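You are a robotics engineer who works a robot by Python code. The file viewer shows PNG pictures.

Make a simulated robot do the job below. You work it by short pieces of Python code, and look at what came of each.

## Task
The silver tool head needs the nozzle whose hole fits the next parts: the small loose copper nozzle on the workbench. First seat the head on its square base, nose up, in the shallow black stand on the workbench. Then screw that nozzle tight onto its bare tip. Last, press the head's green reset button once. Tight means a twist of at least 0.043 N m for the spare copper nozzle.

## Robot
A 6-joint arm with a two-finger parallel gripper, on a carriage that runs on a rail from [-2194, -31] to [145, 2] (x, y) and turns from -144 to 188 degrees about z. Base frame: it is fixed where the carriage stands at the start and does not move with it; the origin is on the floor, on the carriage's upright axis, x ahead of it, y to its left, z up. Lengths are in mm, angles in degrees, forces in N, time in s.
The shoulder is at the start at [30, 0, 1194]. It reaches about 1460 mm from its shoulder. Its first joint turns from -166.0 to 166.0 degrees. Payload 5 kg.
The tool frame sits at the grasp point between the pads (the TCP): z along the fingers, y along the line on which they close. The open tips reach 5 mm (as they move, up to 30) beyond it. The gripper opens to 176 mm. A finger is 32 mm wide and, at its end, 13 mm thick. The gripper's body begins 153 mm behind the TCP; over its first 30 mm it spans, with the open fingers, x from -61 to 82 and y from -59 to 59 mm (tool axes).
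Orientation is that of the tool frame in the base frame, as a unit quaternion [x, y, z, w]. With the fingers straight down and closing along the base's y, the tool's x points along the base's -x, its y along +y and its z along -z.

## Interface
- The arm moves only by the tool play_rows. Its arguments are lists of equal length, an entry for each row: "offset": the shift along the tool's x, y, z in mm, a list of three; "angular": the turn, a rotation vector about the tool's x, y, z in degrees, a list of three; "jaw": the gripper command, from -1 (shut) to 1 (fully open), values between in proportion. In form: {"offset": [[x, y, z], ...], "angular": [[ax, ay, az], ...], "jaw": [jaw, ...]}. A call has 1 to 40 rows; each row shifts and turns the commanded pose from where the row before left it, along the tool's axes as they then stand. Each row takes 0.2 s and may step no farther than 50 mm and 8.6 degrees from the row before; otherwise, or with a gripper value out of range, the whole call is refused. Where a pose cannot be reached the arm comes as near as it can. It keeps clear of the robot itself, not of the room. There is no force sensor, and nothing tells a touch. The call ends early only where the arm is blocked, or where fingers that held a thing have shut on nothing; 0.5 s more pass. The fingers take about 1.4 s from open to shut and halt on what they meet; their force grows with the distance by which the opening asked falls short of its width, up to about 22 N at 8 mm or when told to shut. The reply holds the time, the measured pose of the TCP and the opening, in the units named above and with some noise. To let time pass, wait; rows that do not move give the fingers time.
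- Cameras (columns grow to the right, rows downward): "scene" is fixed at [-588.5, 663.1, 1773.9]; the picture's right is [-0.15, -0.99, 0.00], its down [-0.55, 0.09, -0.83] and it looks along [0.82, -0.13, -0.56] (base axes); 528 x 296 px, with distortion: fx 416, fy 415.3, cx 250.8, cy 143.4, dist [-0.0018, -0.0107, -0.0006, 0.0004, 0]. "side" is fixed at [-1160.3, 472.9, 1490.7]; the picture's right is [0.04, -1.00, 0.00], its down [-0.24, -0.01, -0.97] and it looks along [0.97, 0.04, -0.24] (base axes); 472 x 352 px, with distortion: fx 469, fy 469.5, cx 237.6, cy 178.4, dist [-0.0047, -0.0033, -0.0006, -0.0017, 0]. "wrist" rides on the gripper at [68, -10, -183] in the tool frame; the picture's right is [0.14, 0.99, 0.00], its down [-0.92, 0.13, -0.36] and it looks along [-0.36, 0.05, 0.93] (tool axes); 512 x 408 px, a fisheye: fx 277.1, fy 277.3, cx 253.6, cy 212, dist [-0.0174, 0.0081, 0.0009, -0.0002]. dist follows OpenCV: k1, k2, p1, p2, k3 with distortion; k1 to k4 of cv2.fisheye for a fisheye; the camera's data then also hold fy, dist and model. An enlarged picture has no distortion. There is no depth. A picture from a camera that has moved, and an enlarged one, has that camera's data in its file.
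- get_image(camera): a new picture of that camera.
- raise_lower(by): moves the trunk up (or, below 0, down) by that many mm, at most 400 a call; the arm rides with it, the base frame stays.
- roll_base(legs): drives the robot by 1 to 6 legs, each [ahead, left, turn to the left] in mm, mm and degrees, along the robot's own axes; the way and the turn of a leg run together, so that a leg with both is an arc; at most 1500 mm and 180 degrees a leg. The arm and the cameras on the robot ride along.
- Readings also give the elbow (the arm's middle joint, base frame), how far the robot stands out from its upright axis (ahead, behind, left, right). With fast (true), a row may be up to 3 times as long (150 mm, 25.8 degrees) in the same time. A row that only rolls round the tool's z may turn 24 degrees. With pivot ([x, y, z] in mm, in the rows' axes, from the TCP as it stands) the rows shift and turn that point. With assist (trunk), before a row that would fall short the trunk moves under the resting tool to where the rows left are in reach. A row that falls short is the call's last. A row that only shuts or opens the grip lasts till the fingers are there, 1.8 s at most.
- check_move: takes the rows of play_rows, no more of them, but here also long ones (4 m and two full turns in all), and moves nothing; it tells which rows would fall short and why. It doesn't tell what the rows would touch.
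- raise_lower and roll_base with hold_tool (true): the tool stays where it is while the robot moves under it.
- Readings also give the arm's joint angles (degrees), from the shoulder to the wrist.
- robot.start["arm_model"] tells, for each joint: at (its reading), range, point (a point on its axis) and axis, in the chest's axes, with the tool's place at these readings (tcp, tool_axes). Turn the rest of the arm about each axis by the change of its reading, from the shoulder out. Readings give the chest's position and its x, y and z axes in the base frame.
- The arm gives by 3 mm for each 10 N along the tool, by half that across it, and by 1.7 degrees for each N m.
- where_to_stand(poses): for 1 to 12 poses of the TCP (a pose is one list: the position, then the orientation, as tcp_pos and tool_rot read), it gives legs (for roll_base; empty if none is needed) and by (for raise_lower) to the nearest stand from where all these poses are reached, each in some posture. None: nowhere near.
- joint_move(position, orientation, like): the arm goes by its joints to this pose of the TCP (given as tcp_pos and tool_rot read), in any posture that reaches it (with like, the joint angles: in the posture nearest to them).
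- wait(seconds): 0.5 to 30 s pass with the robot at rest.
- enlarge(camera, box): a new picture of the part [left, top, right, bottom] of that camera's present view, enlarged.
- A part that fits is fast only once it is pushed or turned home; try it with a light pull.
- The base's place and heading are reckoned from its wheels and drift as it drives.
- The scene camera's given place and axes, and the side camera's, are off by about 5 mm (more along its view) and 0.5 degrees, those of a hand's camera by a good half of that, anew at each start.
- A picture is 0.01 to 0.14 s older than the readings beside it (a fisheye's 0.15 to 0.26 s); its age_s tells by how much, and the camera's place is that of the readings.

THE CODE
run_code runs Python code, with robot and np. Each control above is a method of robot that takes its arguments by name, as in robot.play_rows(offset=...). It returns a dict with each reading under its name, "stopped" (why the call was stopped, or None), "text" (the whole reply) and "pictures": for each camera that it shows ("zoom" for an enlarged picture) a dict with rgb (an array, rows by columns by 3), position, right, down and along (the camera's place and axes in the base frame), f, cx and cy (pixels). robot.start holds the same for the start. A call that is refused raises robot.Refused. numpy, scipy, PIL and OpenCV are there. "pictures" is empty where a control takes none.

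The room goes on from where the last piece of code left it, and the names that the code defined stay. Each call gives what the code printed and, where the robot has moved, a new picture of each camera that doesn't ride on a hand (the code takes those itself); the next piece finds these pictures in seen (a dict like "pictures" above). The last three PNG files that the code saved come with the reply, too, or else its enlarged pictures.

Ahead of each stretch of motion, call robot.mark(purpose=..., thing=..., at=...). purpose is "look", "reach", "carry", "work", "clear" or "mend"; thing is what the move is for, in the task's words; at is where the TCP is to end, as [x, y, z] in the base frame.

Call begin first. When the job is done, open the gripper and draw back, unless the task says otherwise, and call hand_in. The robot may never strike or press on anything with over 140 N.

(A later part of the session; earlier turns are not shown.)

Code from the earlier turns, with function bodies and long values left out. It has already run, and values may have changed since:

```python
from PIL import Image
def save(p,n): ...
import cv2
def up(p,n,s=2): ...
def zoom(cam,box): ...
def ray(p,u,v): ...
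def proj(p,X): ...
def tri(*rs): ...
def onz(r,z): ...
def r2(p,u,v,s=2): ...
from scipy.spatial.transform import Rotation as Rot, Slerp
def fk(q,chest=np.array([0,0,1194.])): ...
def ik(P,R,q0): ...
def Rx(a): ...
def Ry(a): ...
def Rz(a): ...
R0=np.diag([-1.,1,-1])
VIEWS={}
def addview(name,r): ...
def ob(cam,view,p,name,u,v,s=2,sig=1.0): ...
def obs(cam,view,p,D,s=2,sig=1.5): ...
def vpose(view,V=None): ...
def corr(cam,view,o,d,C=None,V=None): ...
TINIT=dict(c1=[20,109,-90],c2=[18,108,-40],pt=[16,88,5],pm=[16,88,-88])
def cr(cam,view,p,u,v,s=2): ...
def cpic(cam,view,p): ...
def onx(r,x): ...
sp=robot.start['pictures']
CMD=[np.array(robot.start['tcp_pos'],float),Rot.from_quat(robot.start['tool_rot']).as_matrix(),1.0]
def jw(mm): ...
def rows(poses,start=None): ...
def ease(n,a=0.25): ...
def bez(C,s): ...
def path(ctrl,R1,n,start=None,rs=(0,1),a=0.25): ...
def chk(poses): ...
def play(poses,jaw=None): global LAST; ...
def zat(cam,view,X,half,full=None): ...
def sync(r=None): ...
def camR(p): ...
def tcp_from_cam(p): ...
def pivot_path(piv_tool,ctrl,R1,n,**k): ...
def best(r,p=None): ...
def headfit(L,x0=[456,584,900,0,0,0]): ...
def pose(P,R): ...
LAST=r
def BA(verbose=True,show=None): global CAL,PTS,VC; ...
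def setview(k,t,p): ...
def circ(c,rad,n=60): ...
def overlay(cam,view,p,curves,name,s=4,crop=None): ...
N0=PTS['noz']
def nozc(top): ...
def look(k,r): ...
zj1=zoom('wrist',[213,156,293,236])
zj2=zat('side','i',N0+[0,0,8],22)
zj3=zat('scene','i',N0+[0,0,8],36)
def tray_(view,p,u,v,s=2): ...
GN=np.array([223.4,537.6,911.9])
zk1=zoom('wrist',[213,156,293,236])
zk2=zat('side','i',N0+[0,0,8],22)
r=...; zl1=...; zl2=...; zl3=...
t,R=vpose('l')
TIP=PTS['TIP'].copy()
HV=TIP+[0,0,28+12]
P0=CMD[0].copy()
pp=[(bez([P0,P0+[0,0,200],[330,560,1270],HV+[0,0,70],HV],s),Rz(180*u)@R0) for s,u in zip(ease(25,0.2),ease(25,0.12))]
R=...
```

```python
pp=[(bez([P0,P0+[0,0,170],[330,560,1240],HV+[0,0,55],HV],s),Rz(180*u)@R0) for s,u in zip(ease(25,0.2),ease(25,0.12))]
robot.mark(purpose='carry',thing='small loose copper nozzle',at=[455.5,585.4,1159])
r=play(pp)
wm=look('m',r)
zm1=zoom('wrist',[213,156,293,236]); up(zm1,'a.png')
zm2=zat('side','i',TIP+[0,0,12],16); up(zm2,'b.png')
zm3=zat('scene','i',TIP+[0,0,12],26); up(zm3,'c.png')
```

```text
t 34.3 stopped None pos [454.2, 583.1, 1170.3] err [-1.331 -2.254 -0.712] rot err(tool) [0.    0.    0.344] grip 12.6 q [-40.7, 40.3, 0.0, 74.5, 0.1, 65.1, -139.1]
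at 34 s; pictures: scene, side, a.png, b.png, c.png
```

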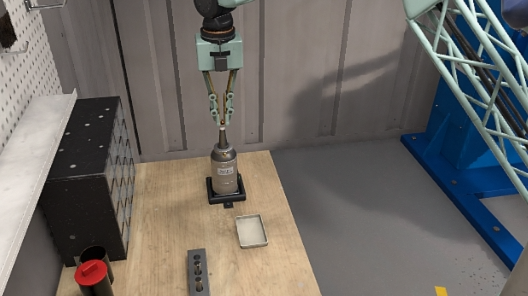

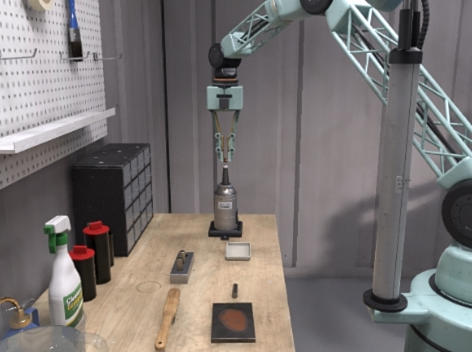

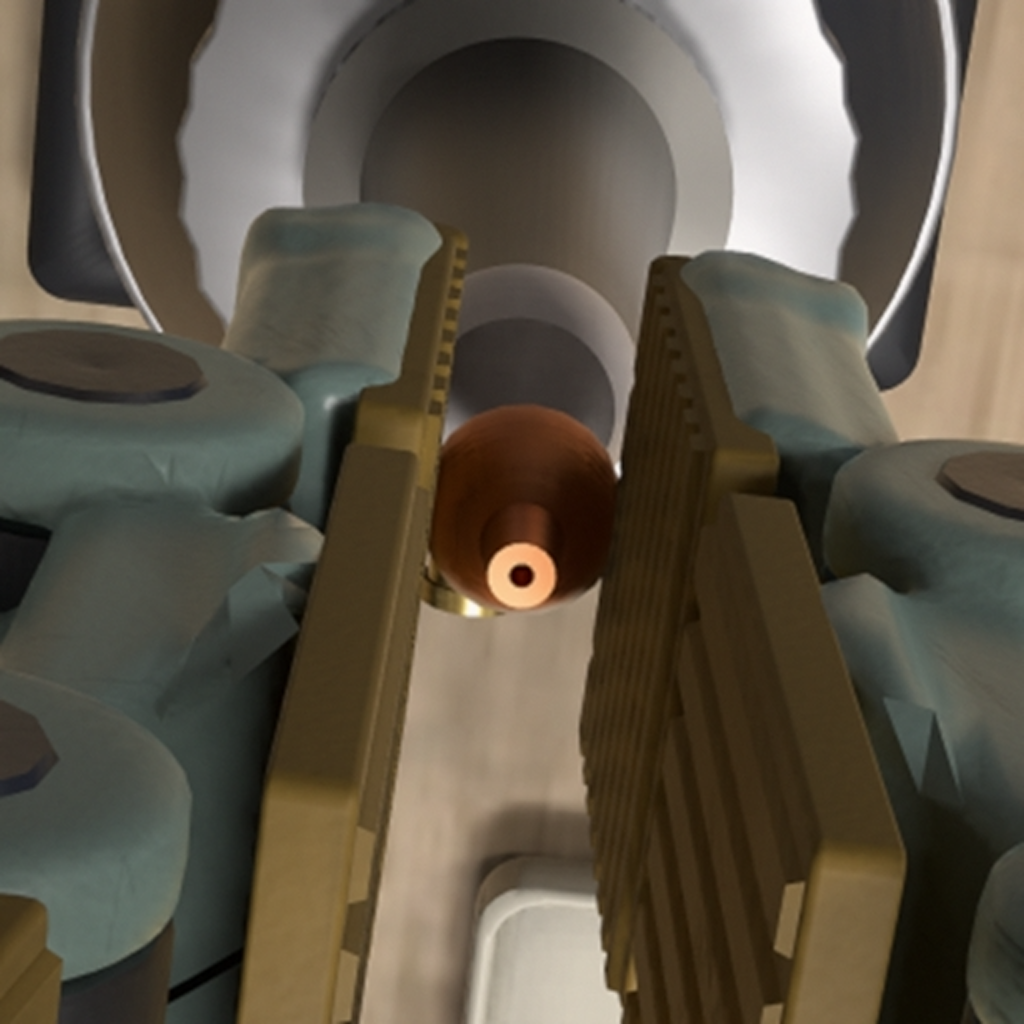

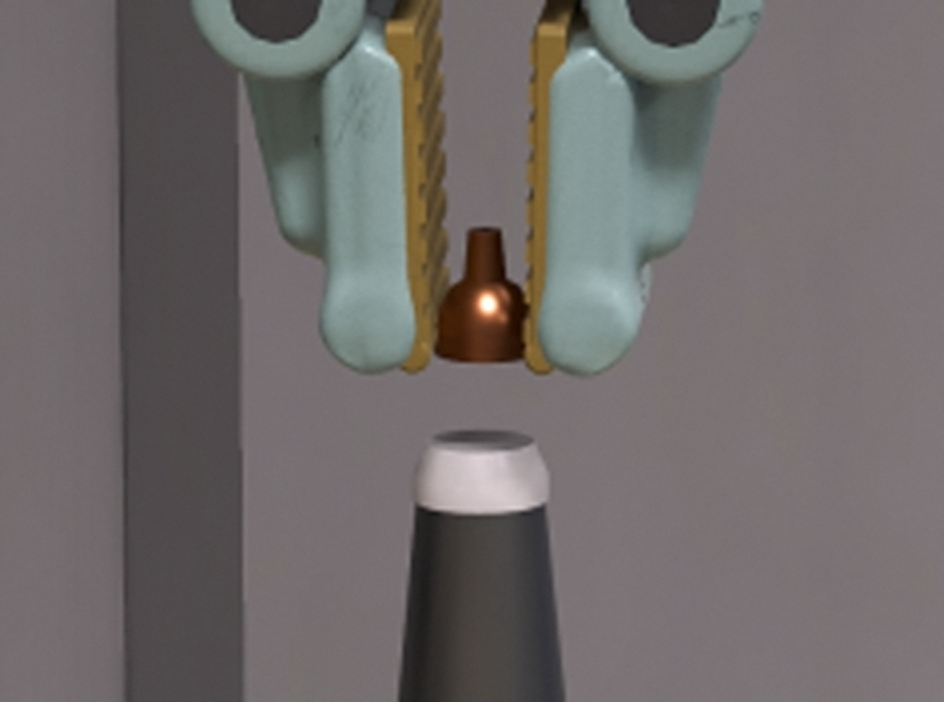

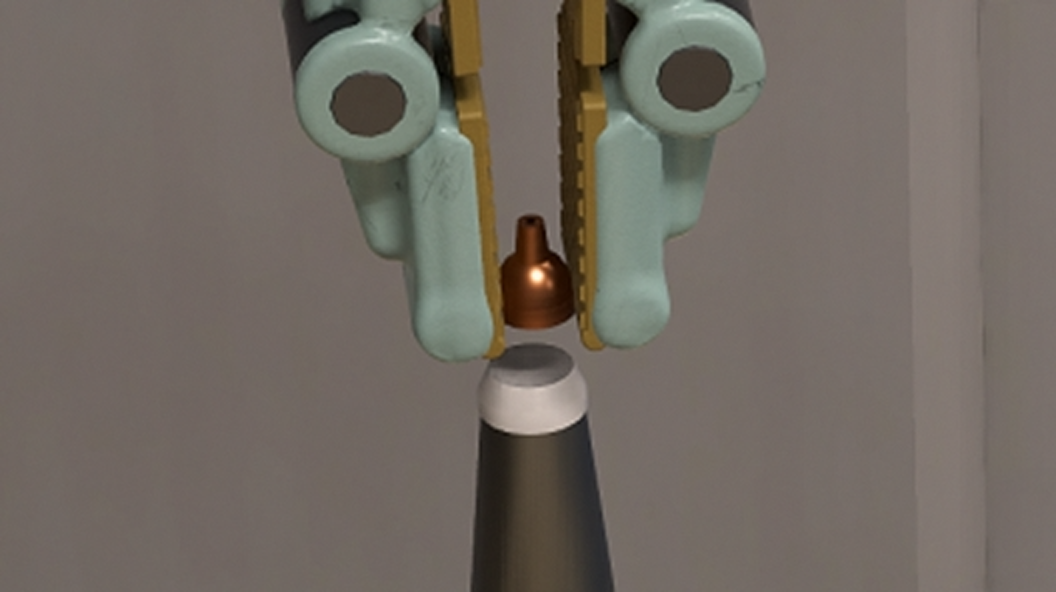

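```python
for cam,p,L in (('side',zm2,[(527,371),(428,370),None,None,(485,231)]),('scene',zm3,[(583,349),(503,354),(695,78),(369,103),(530,220)])):
    for (k,sx,sy),uv in zip((('ptl',-1,1),('ptl',-1,-1),('c2l',-1,1),('c2l',-1,-1),('nzl',1,1)),L):
        if uv: ob(cam,'m',p,('T',k,sx,sy),*uv,sig=1 if k=='nzl' else 1.5)
ob('wrist','m',zm1,('T','nzl',1,1),522,575,sig=1)
obs('wrist','m',zm1,dict(TIP=(524,409)));obs('side','m',zm2,dict(TIP=(483,441)),sig=1);obs('scene','m',zm3,dict(TIP=(531,365)),sig=1)
BA(show=['ptl','c2l','nzl','TIP','BTN'])
t,R=vpose('m'); TIP=PTS['TIP'].copy(); print(t,np.degrees(Rot.from_matrix(CMD[1].T@R).as_rotvec()),'tip in tool',R.T@(TIP-t),'noz',t+R@PTS['nzl'])
overlay('wrist','m',zm1,[circ(TIP,6.1),circ(TIP-[0,0,4.8],7.9),circ(t+R@PTS['nzl']-[0,0,15.2],6.2)],'a.png',crop=400)
overlay('scene','m',zm3,[circ(TIP,6.1),circ(t+R@PTS['nzl'],2),circ(t+R@PTS['nzl']-[0,0,15.2],6.2)],'b.png',s=8,crop=420)
overlay('side','m',zm2,[circ(TIP,6.1),circ(t+R@PTS['nzl'],2),circ(t+R@PTS['nzl']-[0,0,15.2],6.2)],'c.png',s=6,crop=420)
```

```text
scene [-6.435 -2.799  1.66   0.371  0.126 -0.05 ] [1.979 2.084 2.027 0.074 0.09  0.081]
side [-3.787 -1.791 -3.454  0.023 -0.061  0.061] [2.413 2.512 2.685 0.077 0.087 0.079]
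wrist [-2.964 -0.058  0.739 -0.102 -0.014  0.2  ] [0.415 0.262 0.518 0.063 0.096 0.059]
a [ 0.823 -0.505  0.97  -0.027 -0.053  0.031]
e [-0.5   -0.816  0.768 -0.034 -0.038  0.014]
f [ 0.523 -0.551 -0.609  0.064 -0.01  -0.113]
g [-0.214  0.343  0.987 -0.042  0.023  0.088]
h [-0.166  0.198  0.847 -0.068  0.026  0.12 ]
i [ 1.581 -1.055 -0.122 -0.038 -0.029 -0.026]
j [ 0.424 -0.926 -0.179  0.007 -0.003  0.004]
l [ 0.029  0.31   0.284 -0.    -0.015 -0.001]
m [ 0.479 -0.239 -0.715  0.039 -0.012 -0.008]
s [-0.152  0.453 -0.839 -0.012  0.064 -0.033]
base off [0.145 0.262]
ptl [16.   5.9 27.3] [0.2 0.1 0.5]
c2l [ 17.7  23.6 -17.9] [0.3 0.2 0.6]
nzl [-0.8 -0.1 13.3] [0.2 0.1 0.5]
TIP [ 455.6  585.1 1130.9] [0.5 0.5 0.4]
BTN [456.5 539.  930.8] [0.4 0.7 0.5]
rms 0.6107007377410063 []
[ 453.954  584.512 1170.946] [0.116 0.035 0.233] tip in tool [ 1.608 -0.546 40.018] noz [ 453.124  584.634 1157.597]
at 34 s; pictures: a.png, b.png, c.png
```

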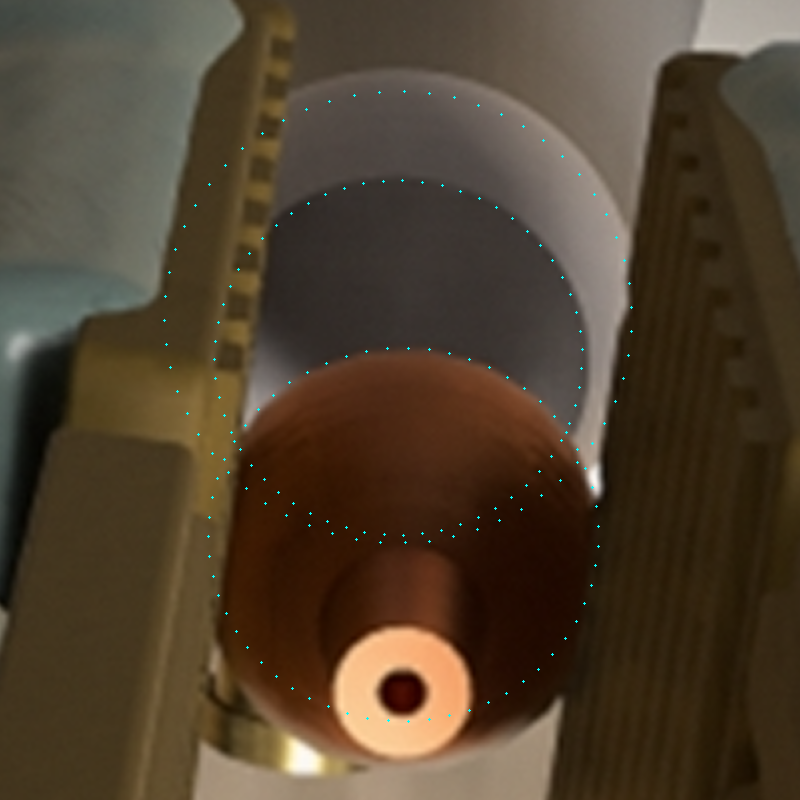

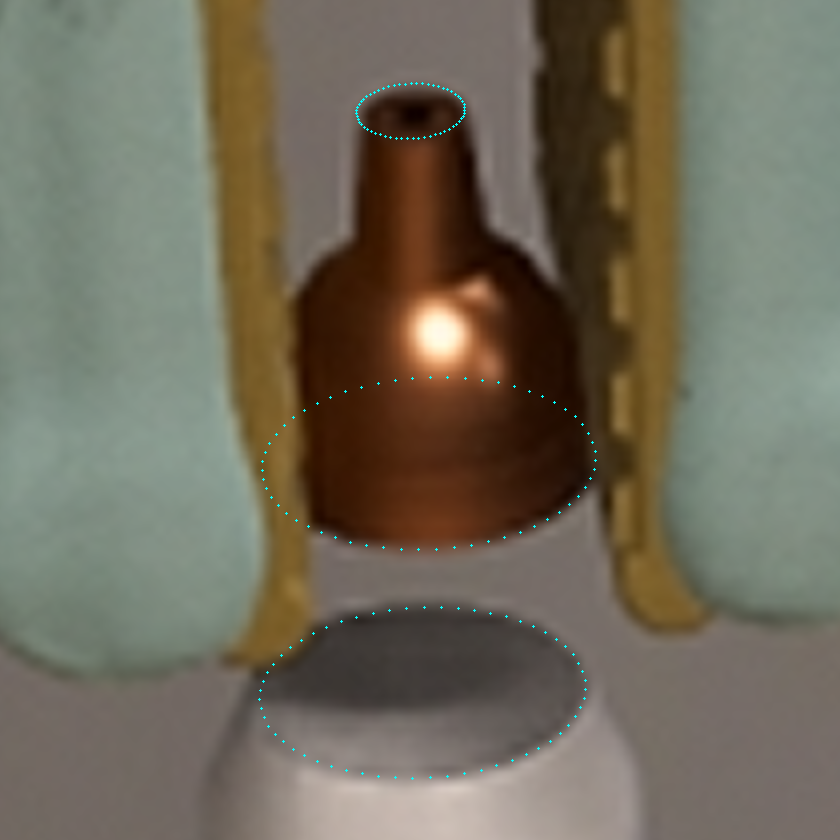

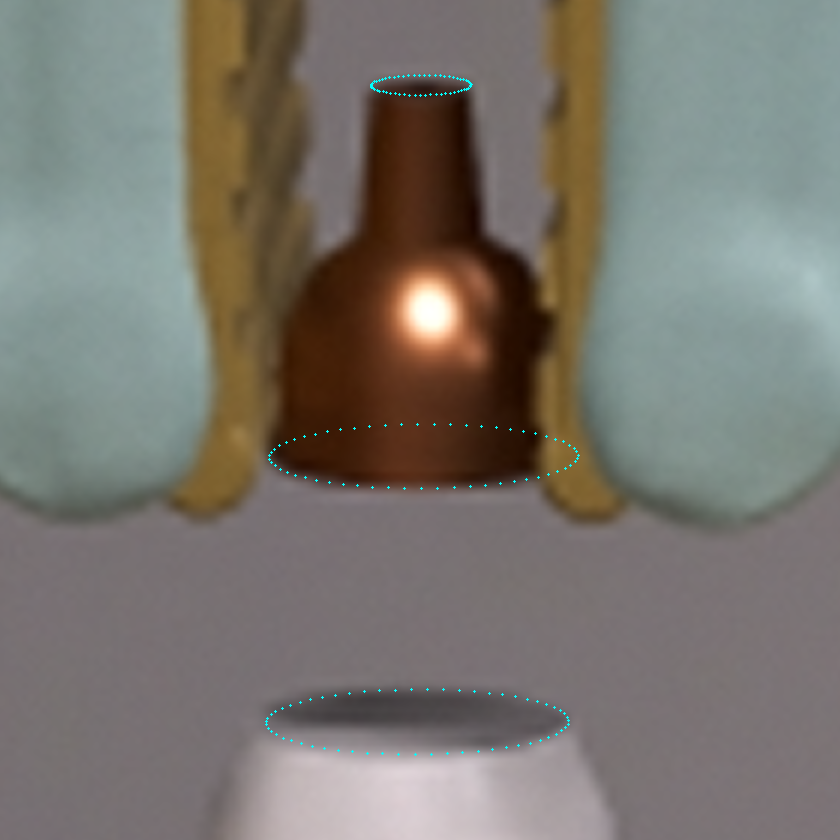

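```python
CMD[0],CMD[1]=vpose('m')
NZ=PTS['nzl']+[0,0,15.2]
RS=CMD[1].copy()
T=TIP+[0,0,2.5]-RS@NZ
r=play(path([T+[0,0,7],T+[0,0,3],T],RS,4))
def triple(k,r):
    look(k,r)
    a=zoom('wrist',[213,156,293,236]); up(a,'a.png')
    b=zoom('side',SB); up(b,'b.png')
    c=zoom('scene',CB); up(c,'c.png')
    Z[k]=(a,b,c); return a,b,c
def boxat(cam,X,half):
    p=sp[cam]; u,v=proj(cpic(cam,'s',p),X)[0]; H,W=p['rgb'].shape[:2]; hy=half*H/W
    return [int(round(u-half)),int(round(v-hy)),int(round(u+half)),int(round(v+hy))]
SB=boxat('side',TIP+[0,0,14],16); CB=boxat('scene',TIP+[0,0,14],26); Z={}
triple('n',r);
```

```text
t 35.5 stopped None pos [457.2, 584.8, 1161.8] err [ 0.791 -0.18  -0.179] rot err(tool) [-0.002 -0.036 -0.462] grip 12.6 q [-40.6, 40.8, 0.0, 74.7, 0.1, 64.4, -139.6]
at 36 s; pictures: scene, side, a.png, b.png, c.png
```

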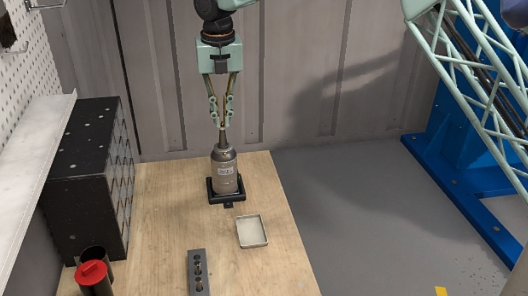

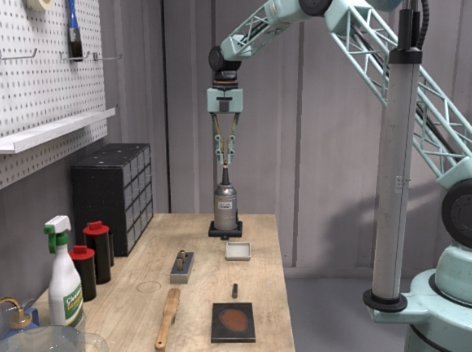

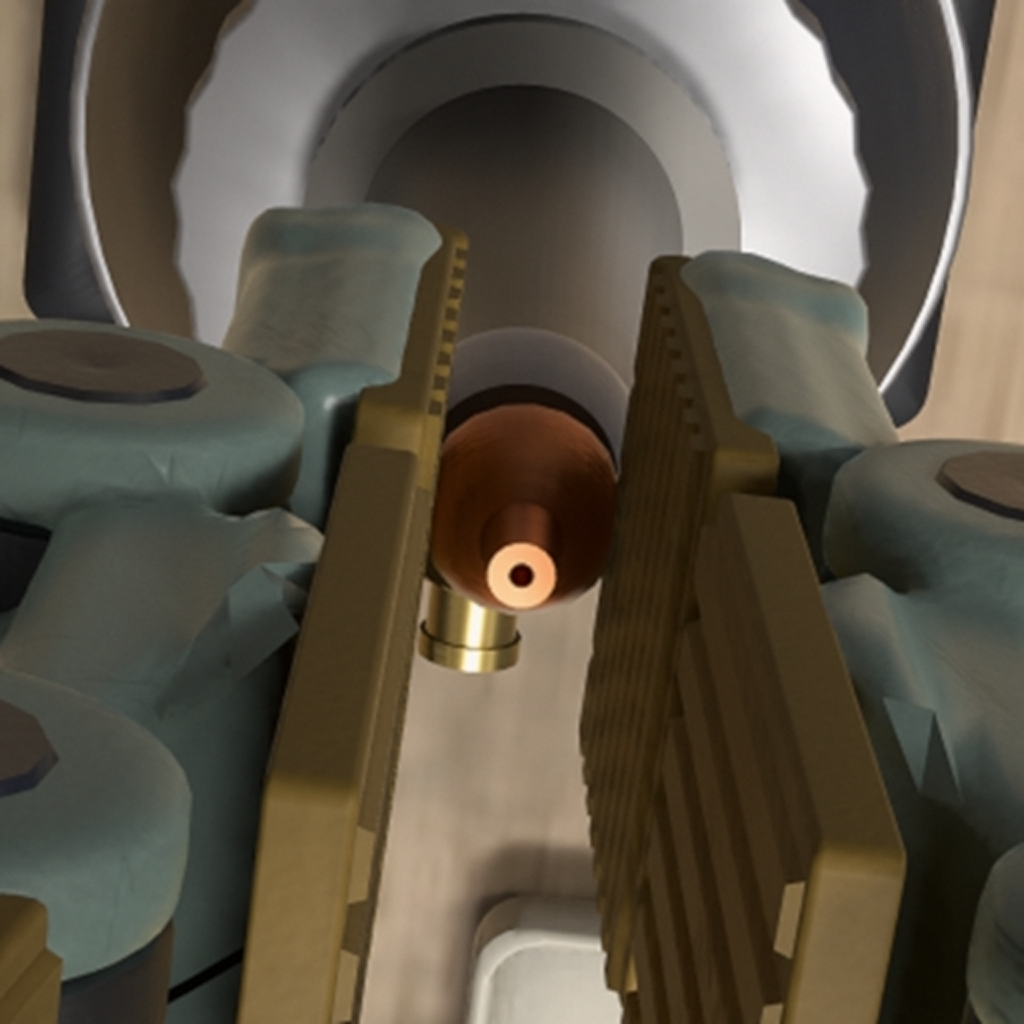

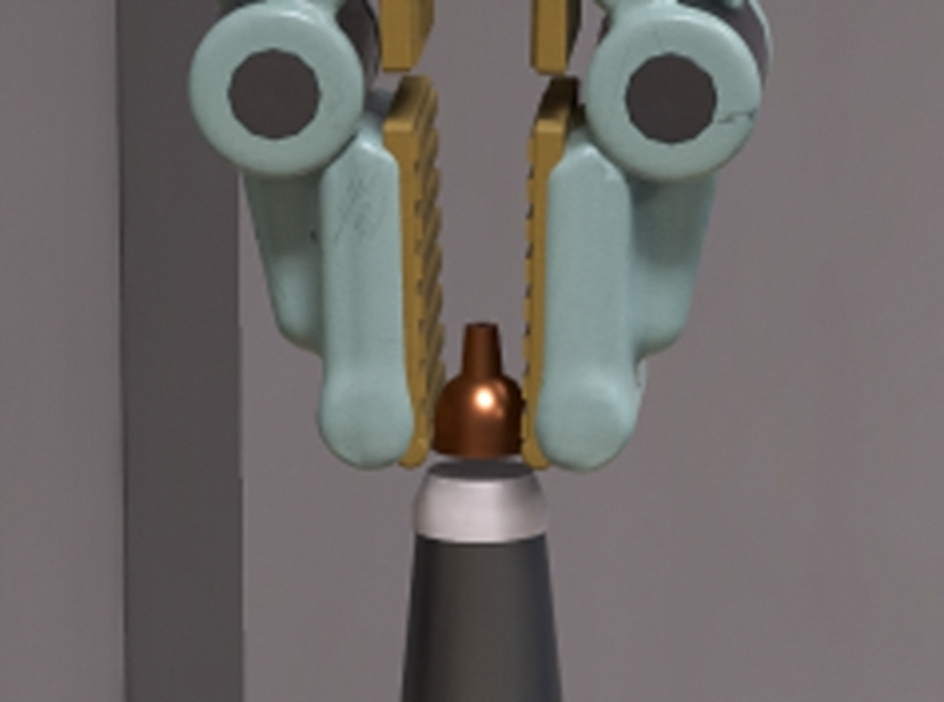

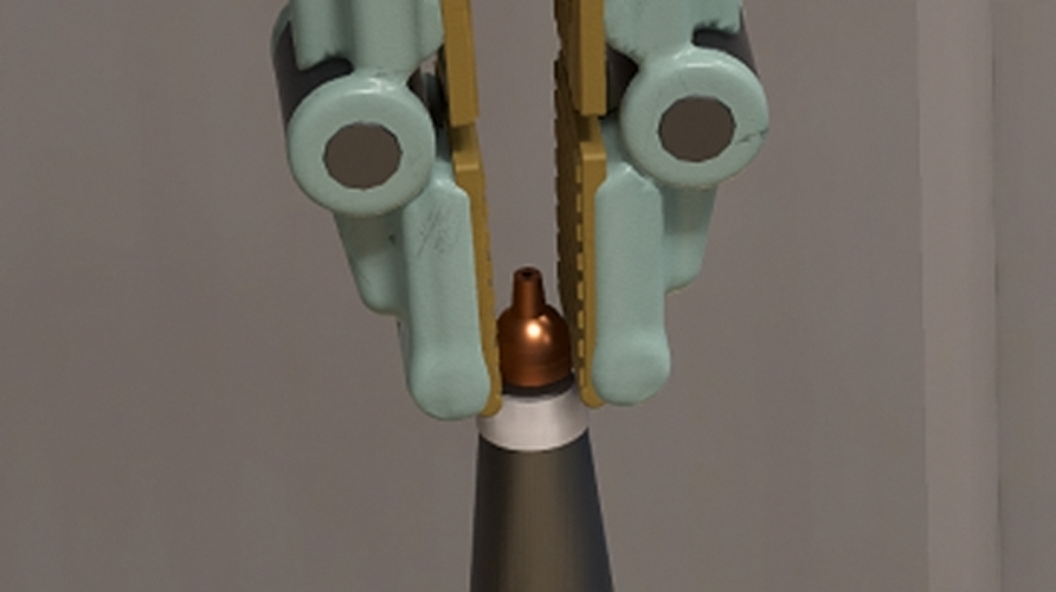

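```python
T=CMD[0]+[0.3,0,-3.6]
r=play(path([T],RS,3))
triple('o',r);
```

```text
t 36.2 stopped None pos [457.2, 584.7, 1161.3] err [ 0.491 -0.28   2.921] rot err(tool) [-0.002 -0.036 -0.462] grip 12.6 q [-40.6, 40.9, 0.0, 74.7, 0.1, 64.3, -139.6]
at 36 s; pictures: scene, side, a.png, b.png, c.png
```

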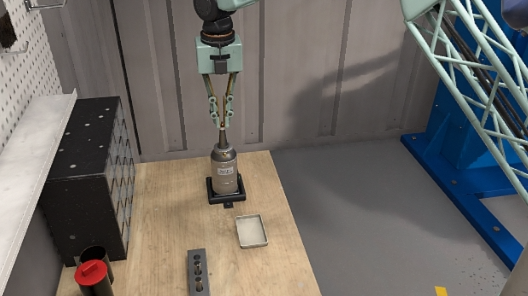

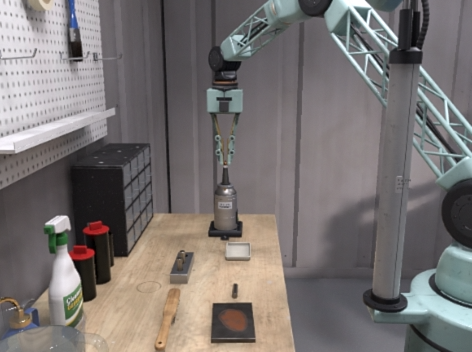

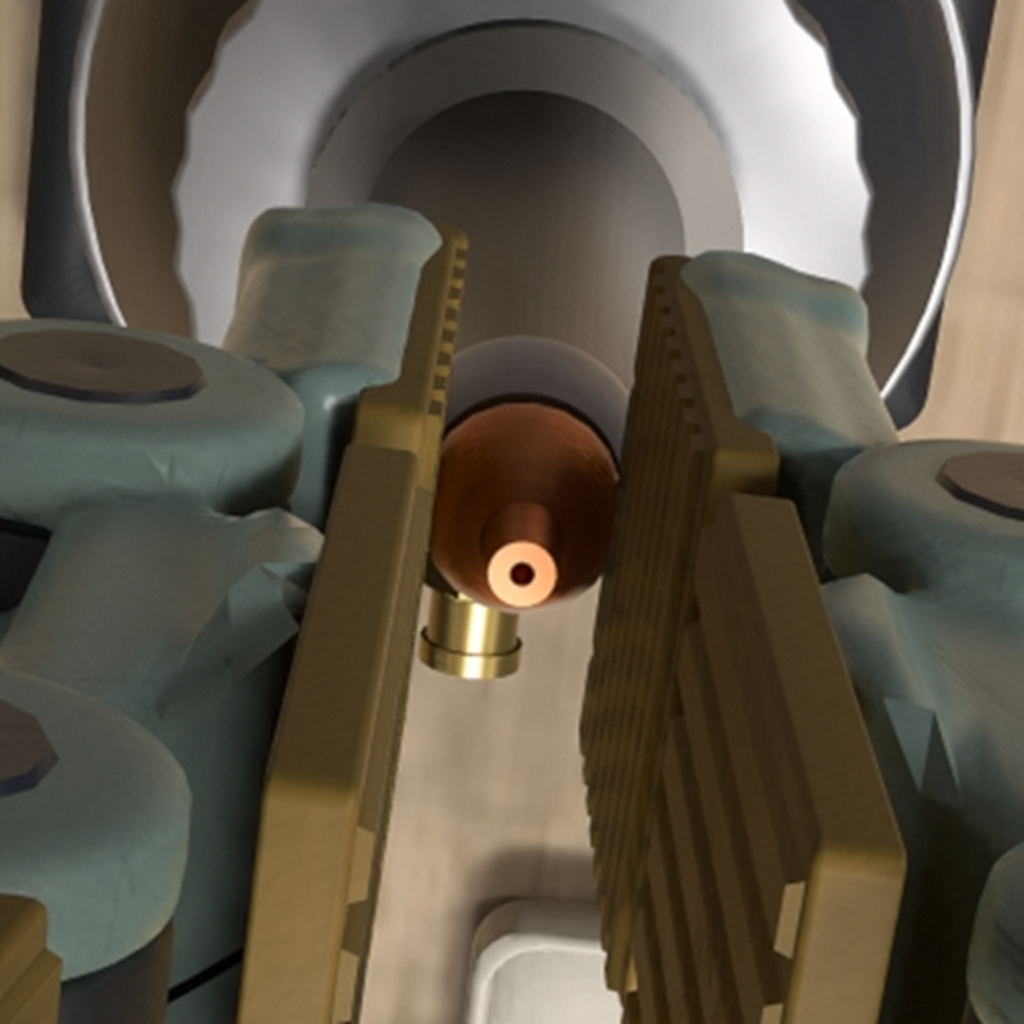

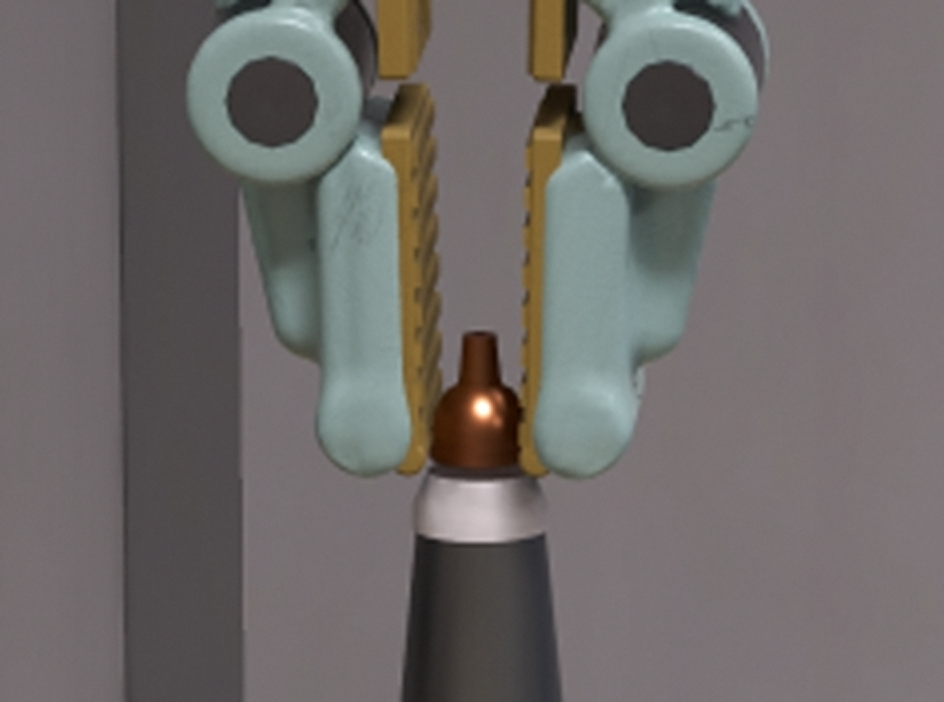

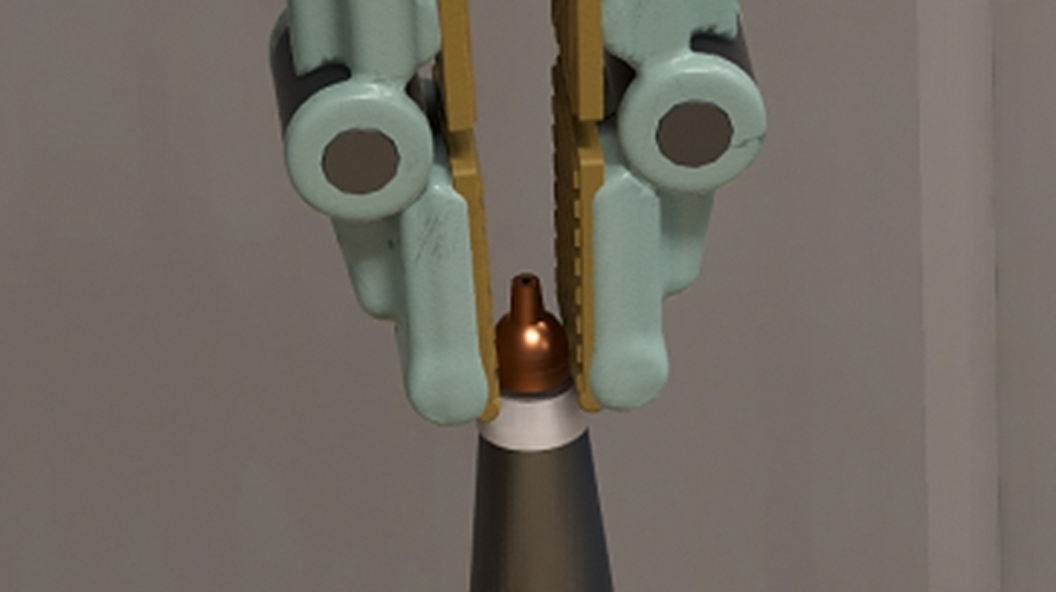

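```python
def reg(p,q,box,m=24,s=2):
    A=cv2.resize(p['rgb'],None,fx=s*4,fy=s*4,interpolation=cv2.INTER_CUBIC); B=cv2.resize(q['rgb'],None,fx=s*4,fy=s*4,interpolation=cv2.INTER_CUBIC)
    l,t,r_,b=[4*x for x in box]; m*=4
    l0,t0=max(0,l-m),max(0,t-m)
    res=cv2.matchTemplate(B[t0:b+m,l0:r_+m],A[t:b,l:r_],cv2.TM_CCOEFF_NORMED); _,v,_,loc=cv2.minMaxLoc(res)
    return ((loc[0]+l0-l)/4,(loc[1]+t0-t)/4,round(v,3))
for n,box in dict(stem=(455,312,510,372),capL=(215,35,335,150),capR=(615,40,730,155),cer=(400,500,560,560)).items(): print('side',n,reg(Z['n'][1],Z['o'][1],box))
for n,box in dict(stem=(505,258,550,305),capL=(315,110,410,200),cer=(470,425,600,470)).items(): print('scene',n,reg(Z['n'][2],Z['o'][2],box))
for n,box in dict(top=(484,538,560,606),cap=(10,320,220,410),brass=(425,620,530,685)).items(): print('wrist',n,reg(Z['n'][0],Z['o'][0],box))
def strip(ps,box,name,s=6):
    l,t,r_,b=[x//2 for x in box]
    Image.fromarray(np.concatenate([cv2.resize(p['rgb'][t:b,l:r_],None,fx=s,fy=s,interpolation=cv2.INTER_CUBIC) for p in ps],1)).save(name)
strip([Z['n'][1],Z['o'][1]],(380,300,580,560),'a.png')
```

```text
side stem (-2.0, 8.75, 0.99)
side capL (-2.5, 7.75, 0.997)
side capR (-2.75, 7.25, 0.997)
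side cer (-0.25, 0.0, 0.998)
scene stem (-1.75, 6.25, 0.99)
scene capL (-2.0, 5.5, 0.997)
scene cer (0.0, 0.0, 0.999)
wrist top (0.5, -1.5, 0.998)
wrist cap (-1.75, 0.0, 0.992)
wrist brass (1.25, 6.5, 0.997)
at 36 s; pictures: a.png
```

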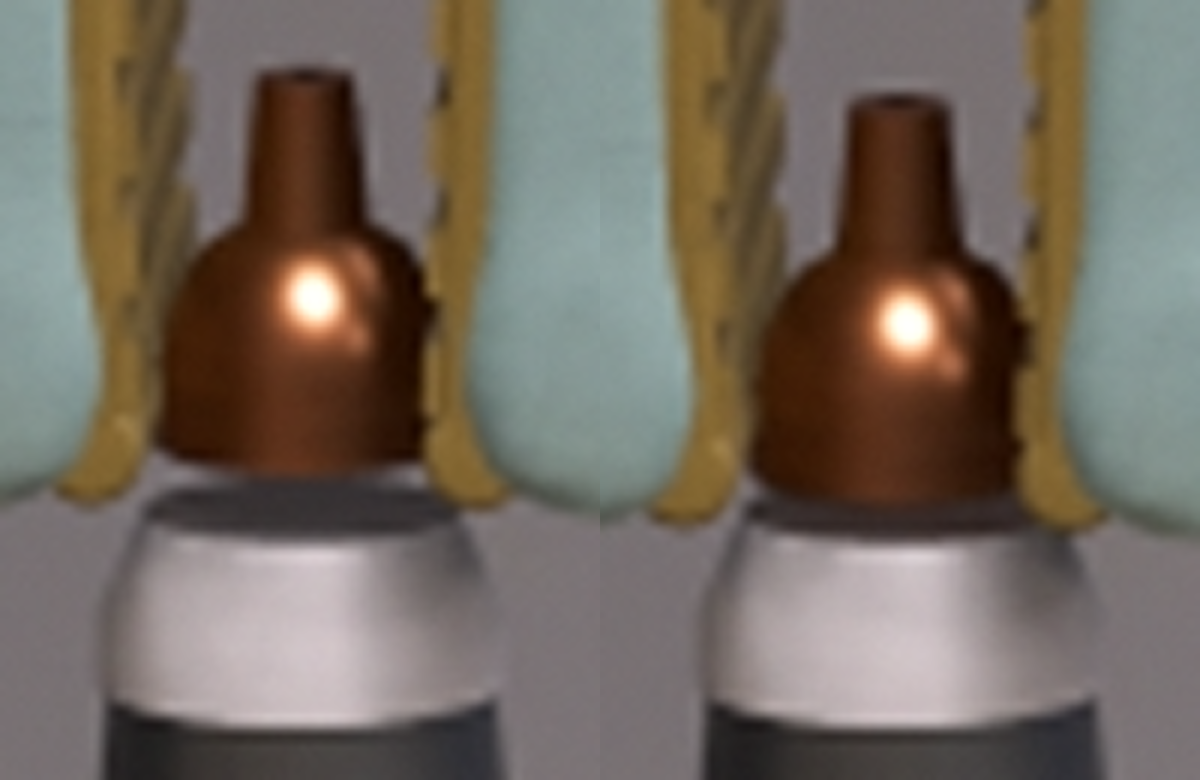

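```python
triple('o2',r)
for n,box in dict(stem=(455,312,510,372),capL=(215,35,335,150),capR=(615,40,730,155),tipL=(310,370,425,480),cer=(400,500,560,560)).items(): print('side',n,reg(Z['n'][1],Z['o2'][1],box))
for n,box in dict(top=(484,538,560,606),cap=(10,320,220,410),tipL=(230,195,470,300),tipR=(640,240,880,340),brass=(425,620,530,685)).items(): print('wrist',n,reg(Z['n'][0],Z['o2'][0],box),reg(zm1,Z['n'][0],box))
print(VIEWS['o2'][0],VIEWS['o'][0],VIEWS['n'][0],CMD[0]); print(r['text'])
```

```text
side stem (-2.0, 8.75, 0.99)
side capL (-2.5, 7.75, 0.997)
side capR (-2.75, 7.25, 0.997)
side tipL (-2.25, 7.5, 0.994)
side cer (-0.25, 0.0, 0.998)
wrist top (0.5, -1.5, 0.997) (0.0, 0.0, 0.999)
wrist cap (-1.75, 0.0, 0.992) (-3.5, 0.25, 0.63)
wrist tipL (0.0, 0.0, 0.999) (0.0, 0.0, 0.983)
wrist tipR (1.25, 0.25, 0.994) (18.25, 4.0, 0.866)
wrist brass (1.25, 6.5, 0.996) (24.0, 4.75, 0.365)
[ 456.535  585.825 1160.77 ] [ 456.535  585.825 1160.77 ] [ 456.035  586.437 1162.617] [ 456.709  584.98  1158.379]
time_s: 36.2
tcp_pos: [457.2, 584.7, 1161.3]
tool_rot: [1.0, 0.002, 0.0, -0.001]
grip_width: 12.6
joint angles: [-40.6, 40.9, 0.0, 74.7, 0.1, 64.3, -139.6]
elbow: [120.0, 298.7, 1656.0]
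joints allow a turn about the tool's z of: [310.0, -30.0]
trunk travel left (down, up): [-161.0, 189.0]
robot x, y, heading: [-260.6, -1.8, -0.1]
stands out: [805.0, 2168.0, 655.0, 247.0]
chest position: [-258.8, -3.7, 1193.8]
chest axes: [[1.0, 0.0001, 0.0001], [-0.0001, 1.0, 0.0001], [-0.0001, -0.0001, 1.0]]
at 36 s; pictures: a.png, b.png, c.png
```

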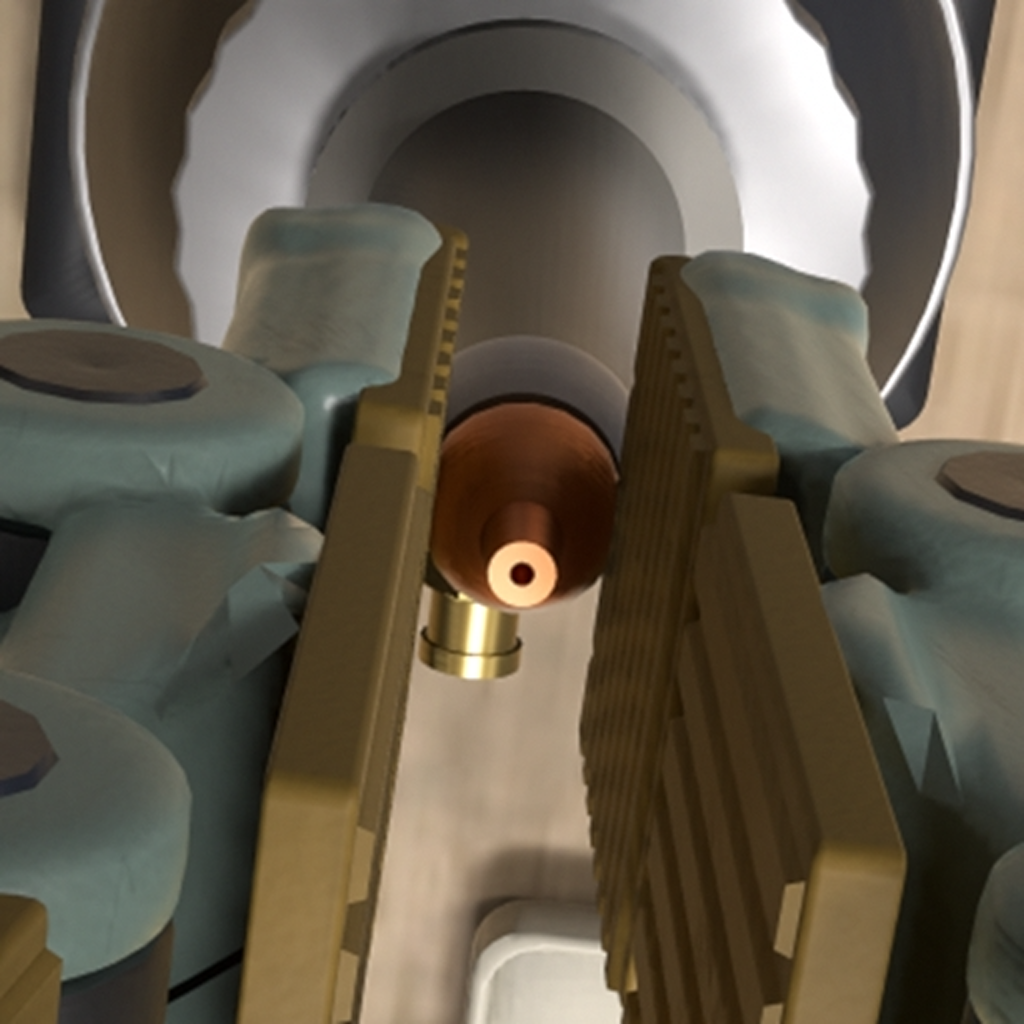

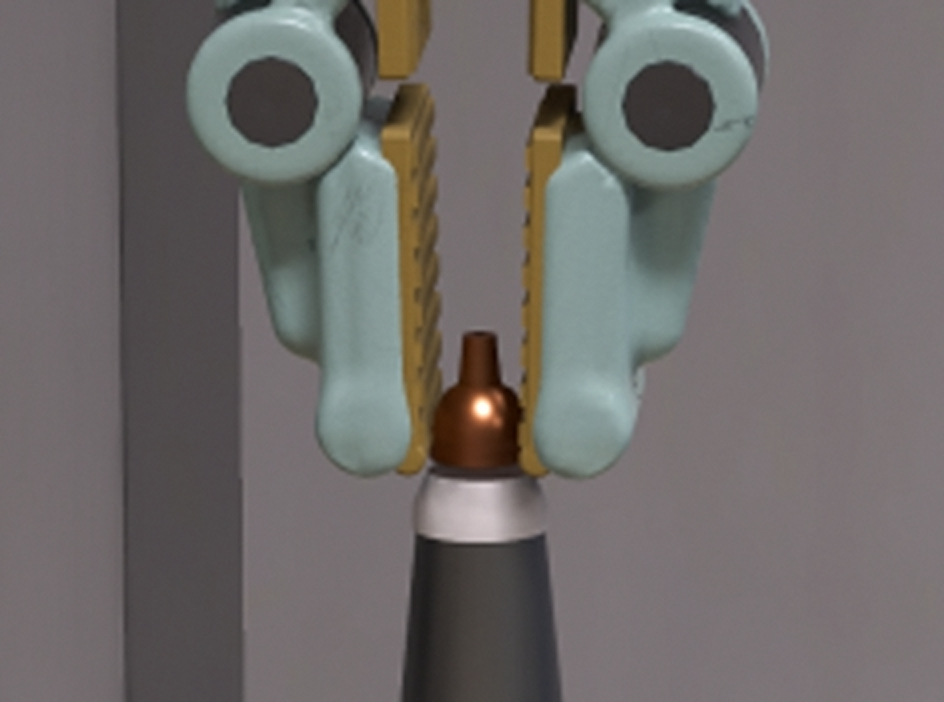

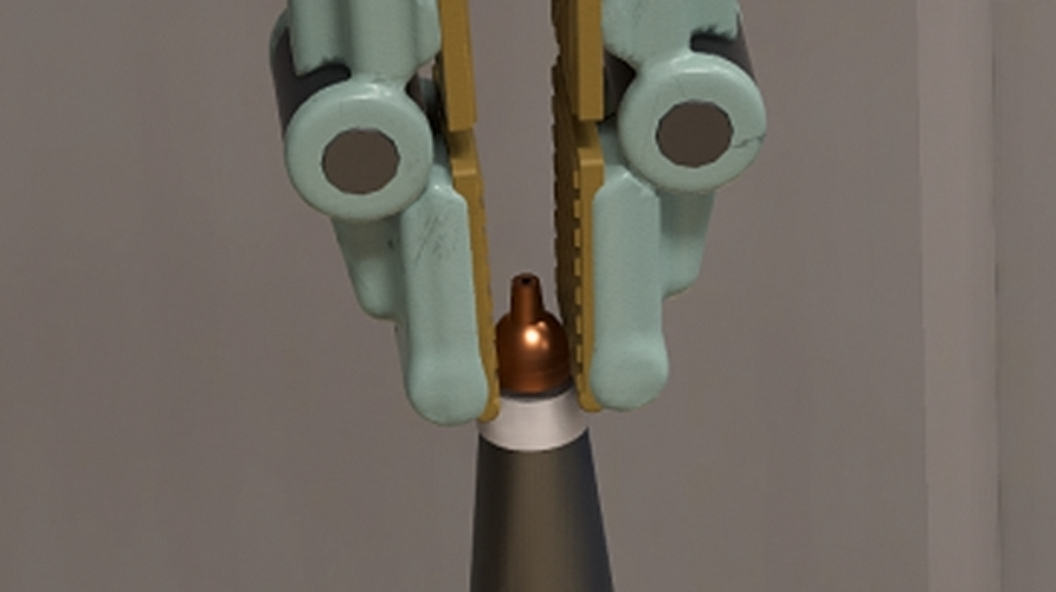

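```python
def twist(deg,piv=(0,0,0),jaw=None,step=20,a=0.15):
    global LAST
    n=int(np.ceil(abs(deg)/step/(1-a))); d=np.diff(np.r_[0,ease(n,a)])*deg
    j=CMD[2] if jaw is None else jaw
    kw=dict(pivot=[float(x) for x in piv]) if np.any(piv) else {}
    r=robot.play_rows(offset=[[0,0,0]]*n,angular=[[0,0,float(x)] for x in d],jaw=[float(j)]*n,**kw); LAST=r
    pv=np.array(piv,float); R1=CMD[1]@Rz(deg); CMD[:]=[CMD[0]+CMD[1]@pv-R1@pv,R1,j]
    R=Rot.from_quat(r['tool_rot']).as_matrix()
    print('t',r['time_s'],'stopped',r['stopped'],'pos',r['tcp_pos'],'err',np.array(r['tcp_pos'])-CMD[0],'rot err(tool)',np.degrees(Rot.from_matrix(CMD[1].T@R).as_rotvec()),'grip',r['grip_width'],'q',r['joint angles'])
    return r
robot.mark(purpose='work',thing='small loose copper nozzle',at=[455.6,585.1,1159.5])
PIV=(-0.7,-0.1,0)
r=twist(180,PIV,step=16)
triple('p',r)
def rep(k,ref='o'):
    for n,box in dict(stem=(455,322,505,380),cer=(400,510,560,560)).items(): print('side',n,reg(Z[ref][1],Z[k][1],box,m=30))
    for n,box in dict(stem=(505,264,548,310),cer=(470,430,600,470)).items(): print('scene',n,reg(Z[ref][2],Z[k][2],box,m=30))
rep('p')
```

```text
t 39.4 stopped None pos [454.8, 584.6, 1160.4] err [-0.509 -0.585  2.021] rot err(tool) [ 0.002  0.15  -0.347] grip 12.6 q [-40.7, 40.8, 0.0, 74.9, 0.1, 64.3, 40.6]
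side stem (-0.25, 4.0, 0.997)
side cer (-0.5, 0.0, 0.995)
scene stem (-0.5, 0.75, 0.991)
scene cer (-0.75, -2.0, 0.994)
at 39 s; pictures: scene, side, a.png, b.png, c.png
```

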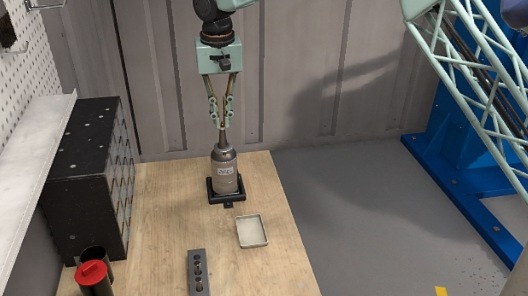

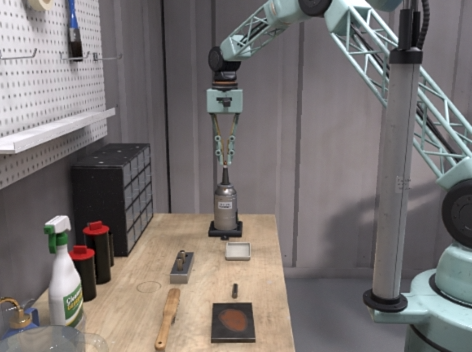

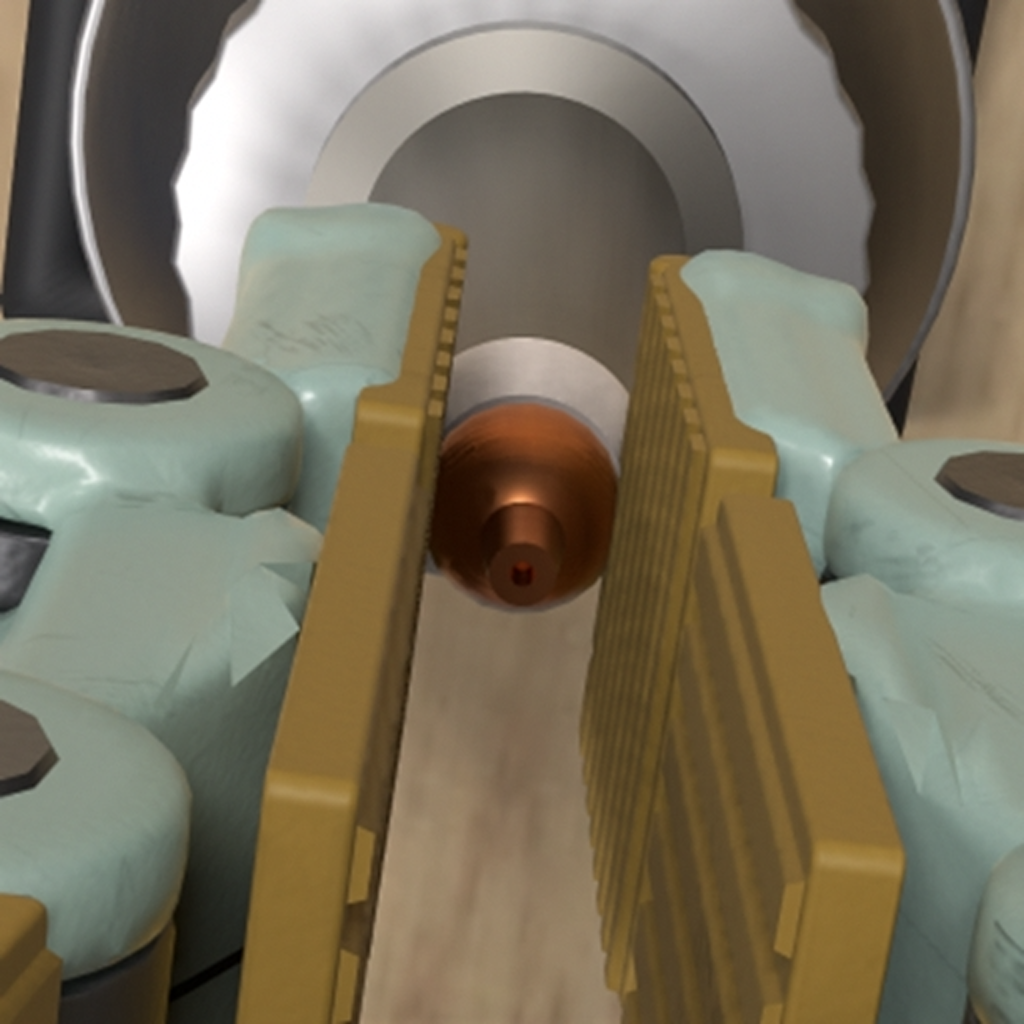

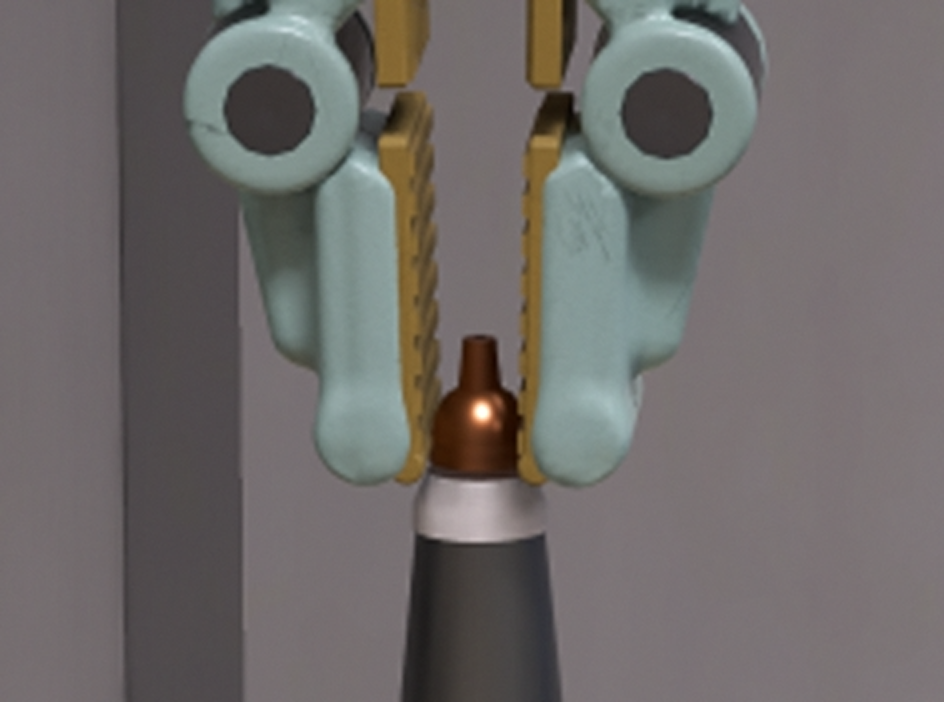

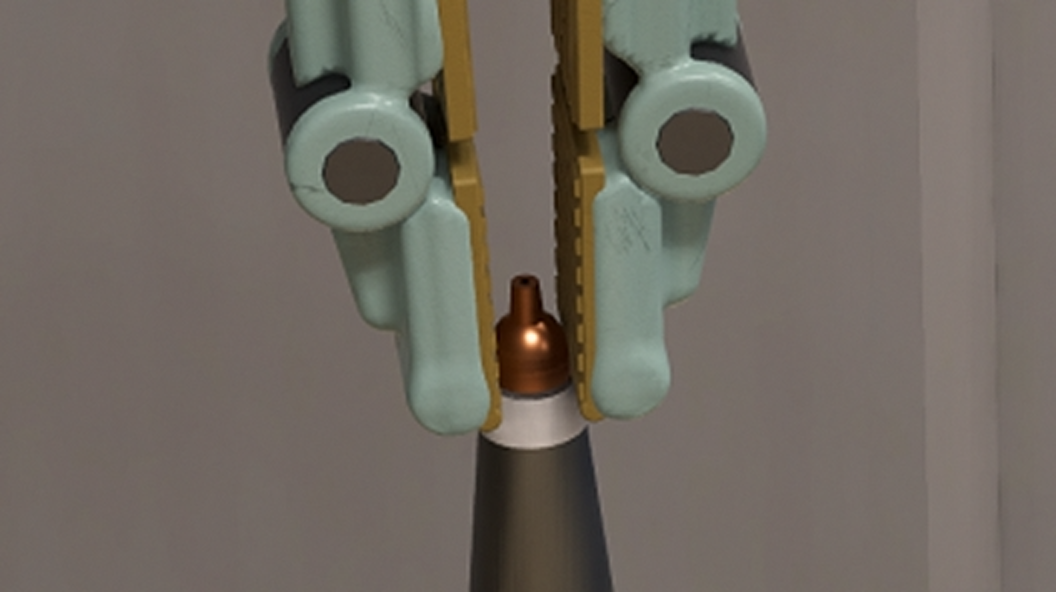

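```python
r=twist(124,PIV,step=16)
triple('q',r); rep('q')
```

```text
t 41.7 stopped None pos [457.2, 587.0, 1161.2] err [0.715 1.395 2.82 ] rot err(tool) [-0.036 -0.116 -0.284] grip 12.6 q [-40.8, 41.1, 0.0, 74.4, -0.2, 64.7, 164.9]
side stem (-27.25, 15.25, 0.509)
side cer (2.5, 0.75, 0.657)
scene stem (-3.5, -15.25, 0.497)
scene cer (-0.25, 0.25, 0.858)
at 42 s; pictures: scene, side, a.png, b.png, c.png
```

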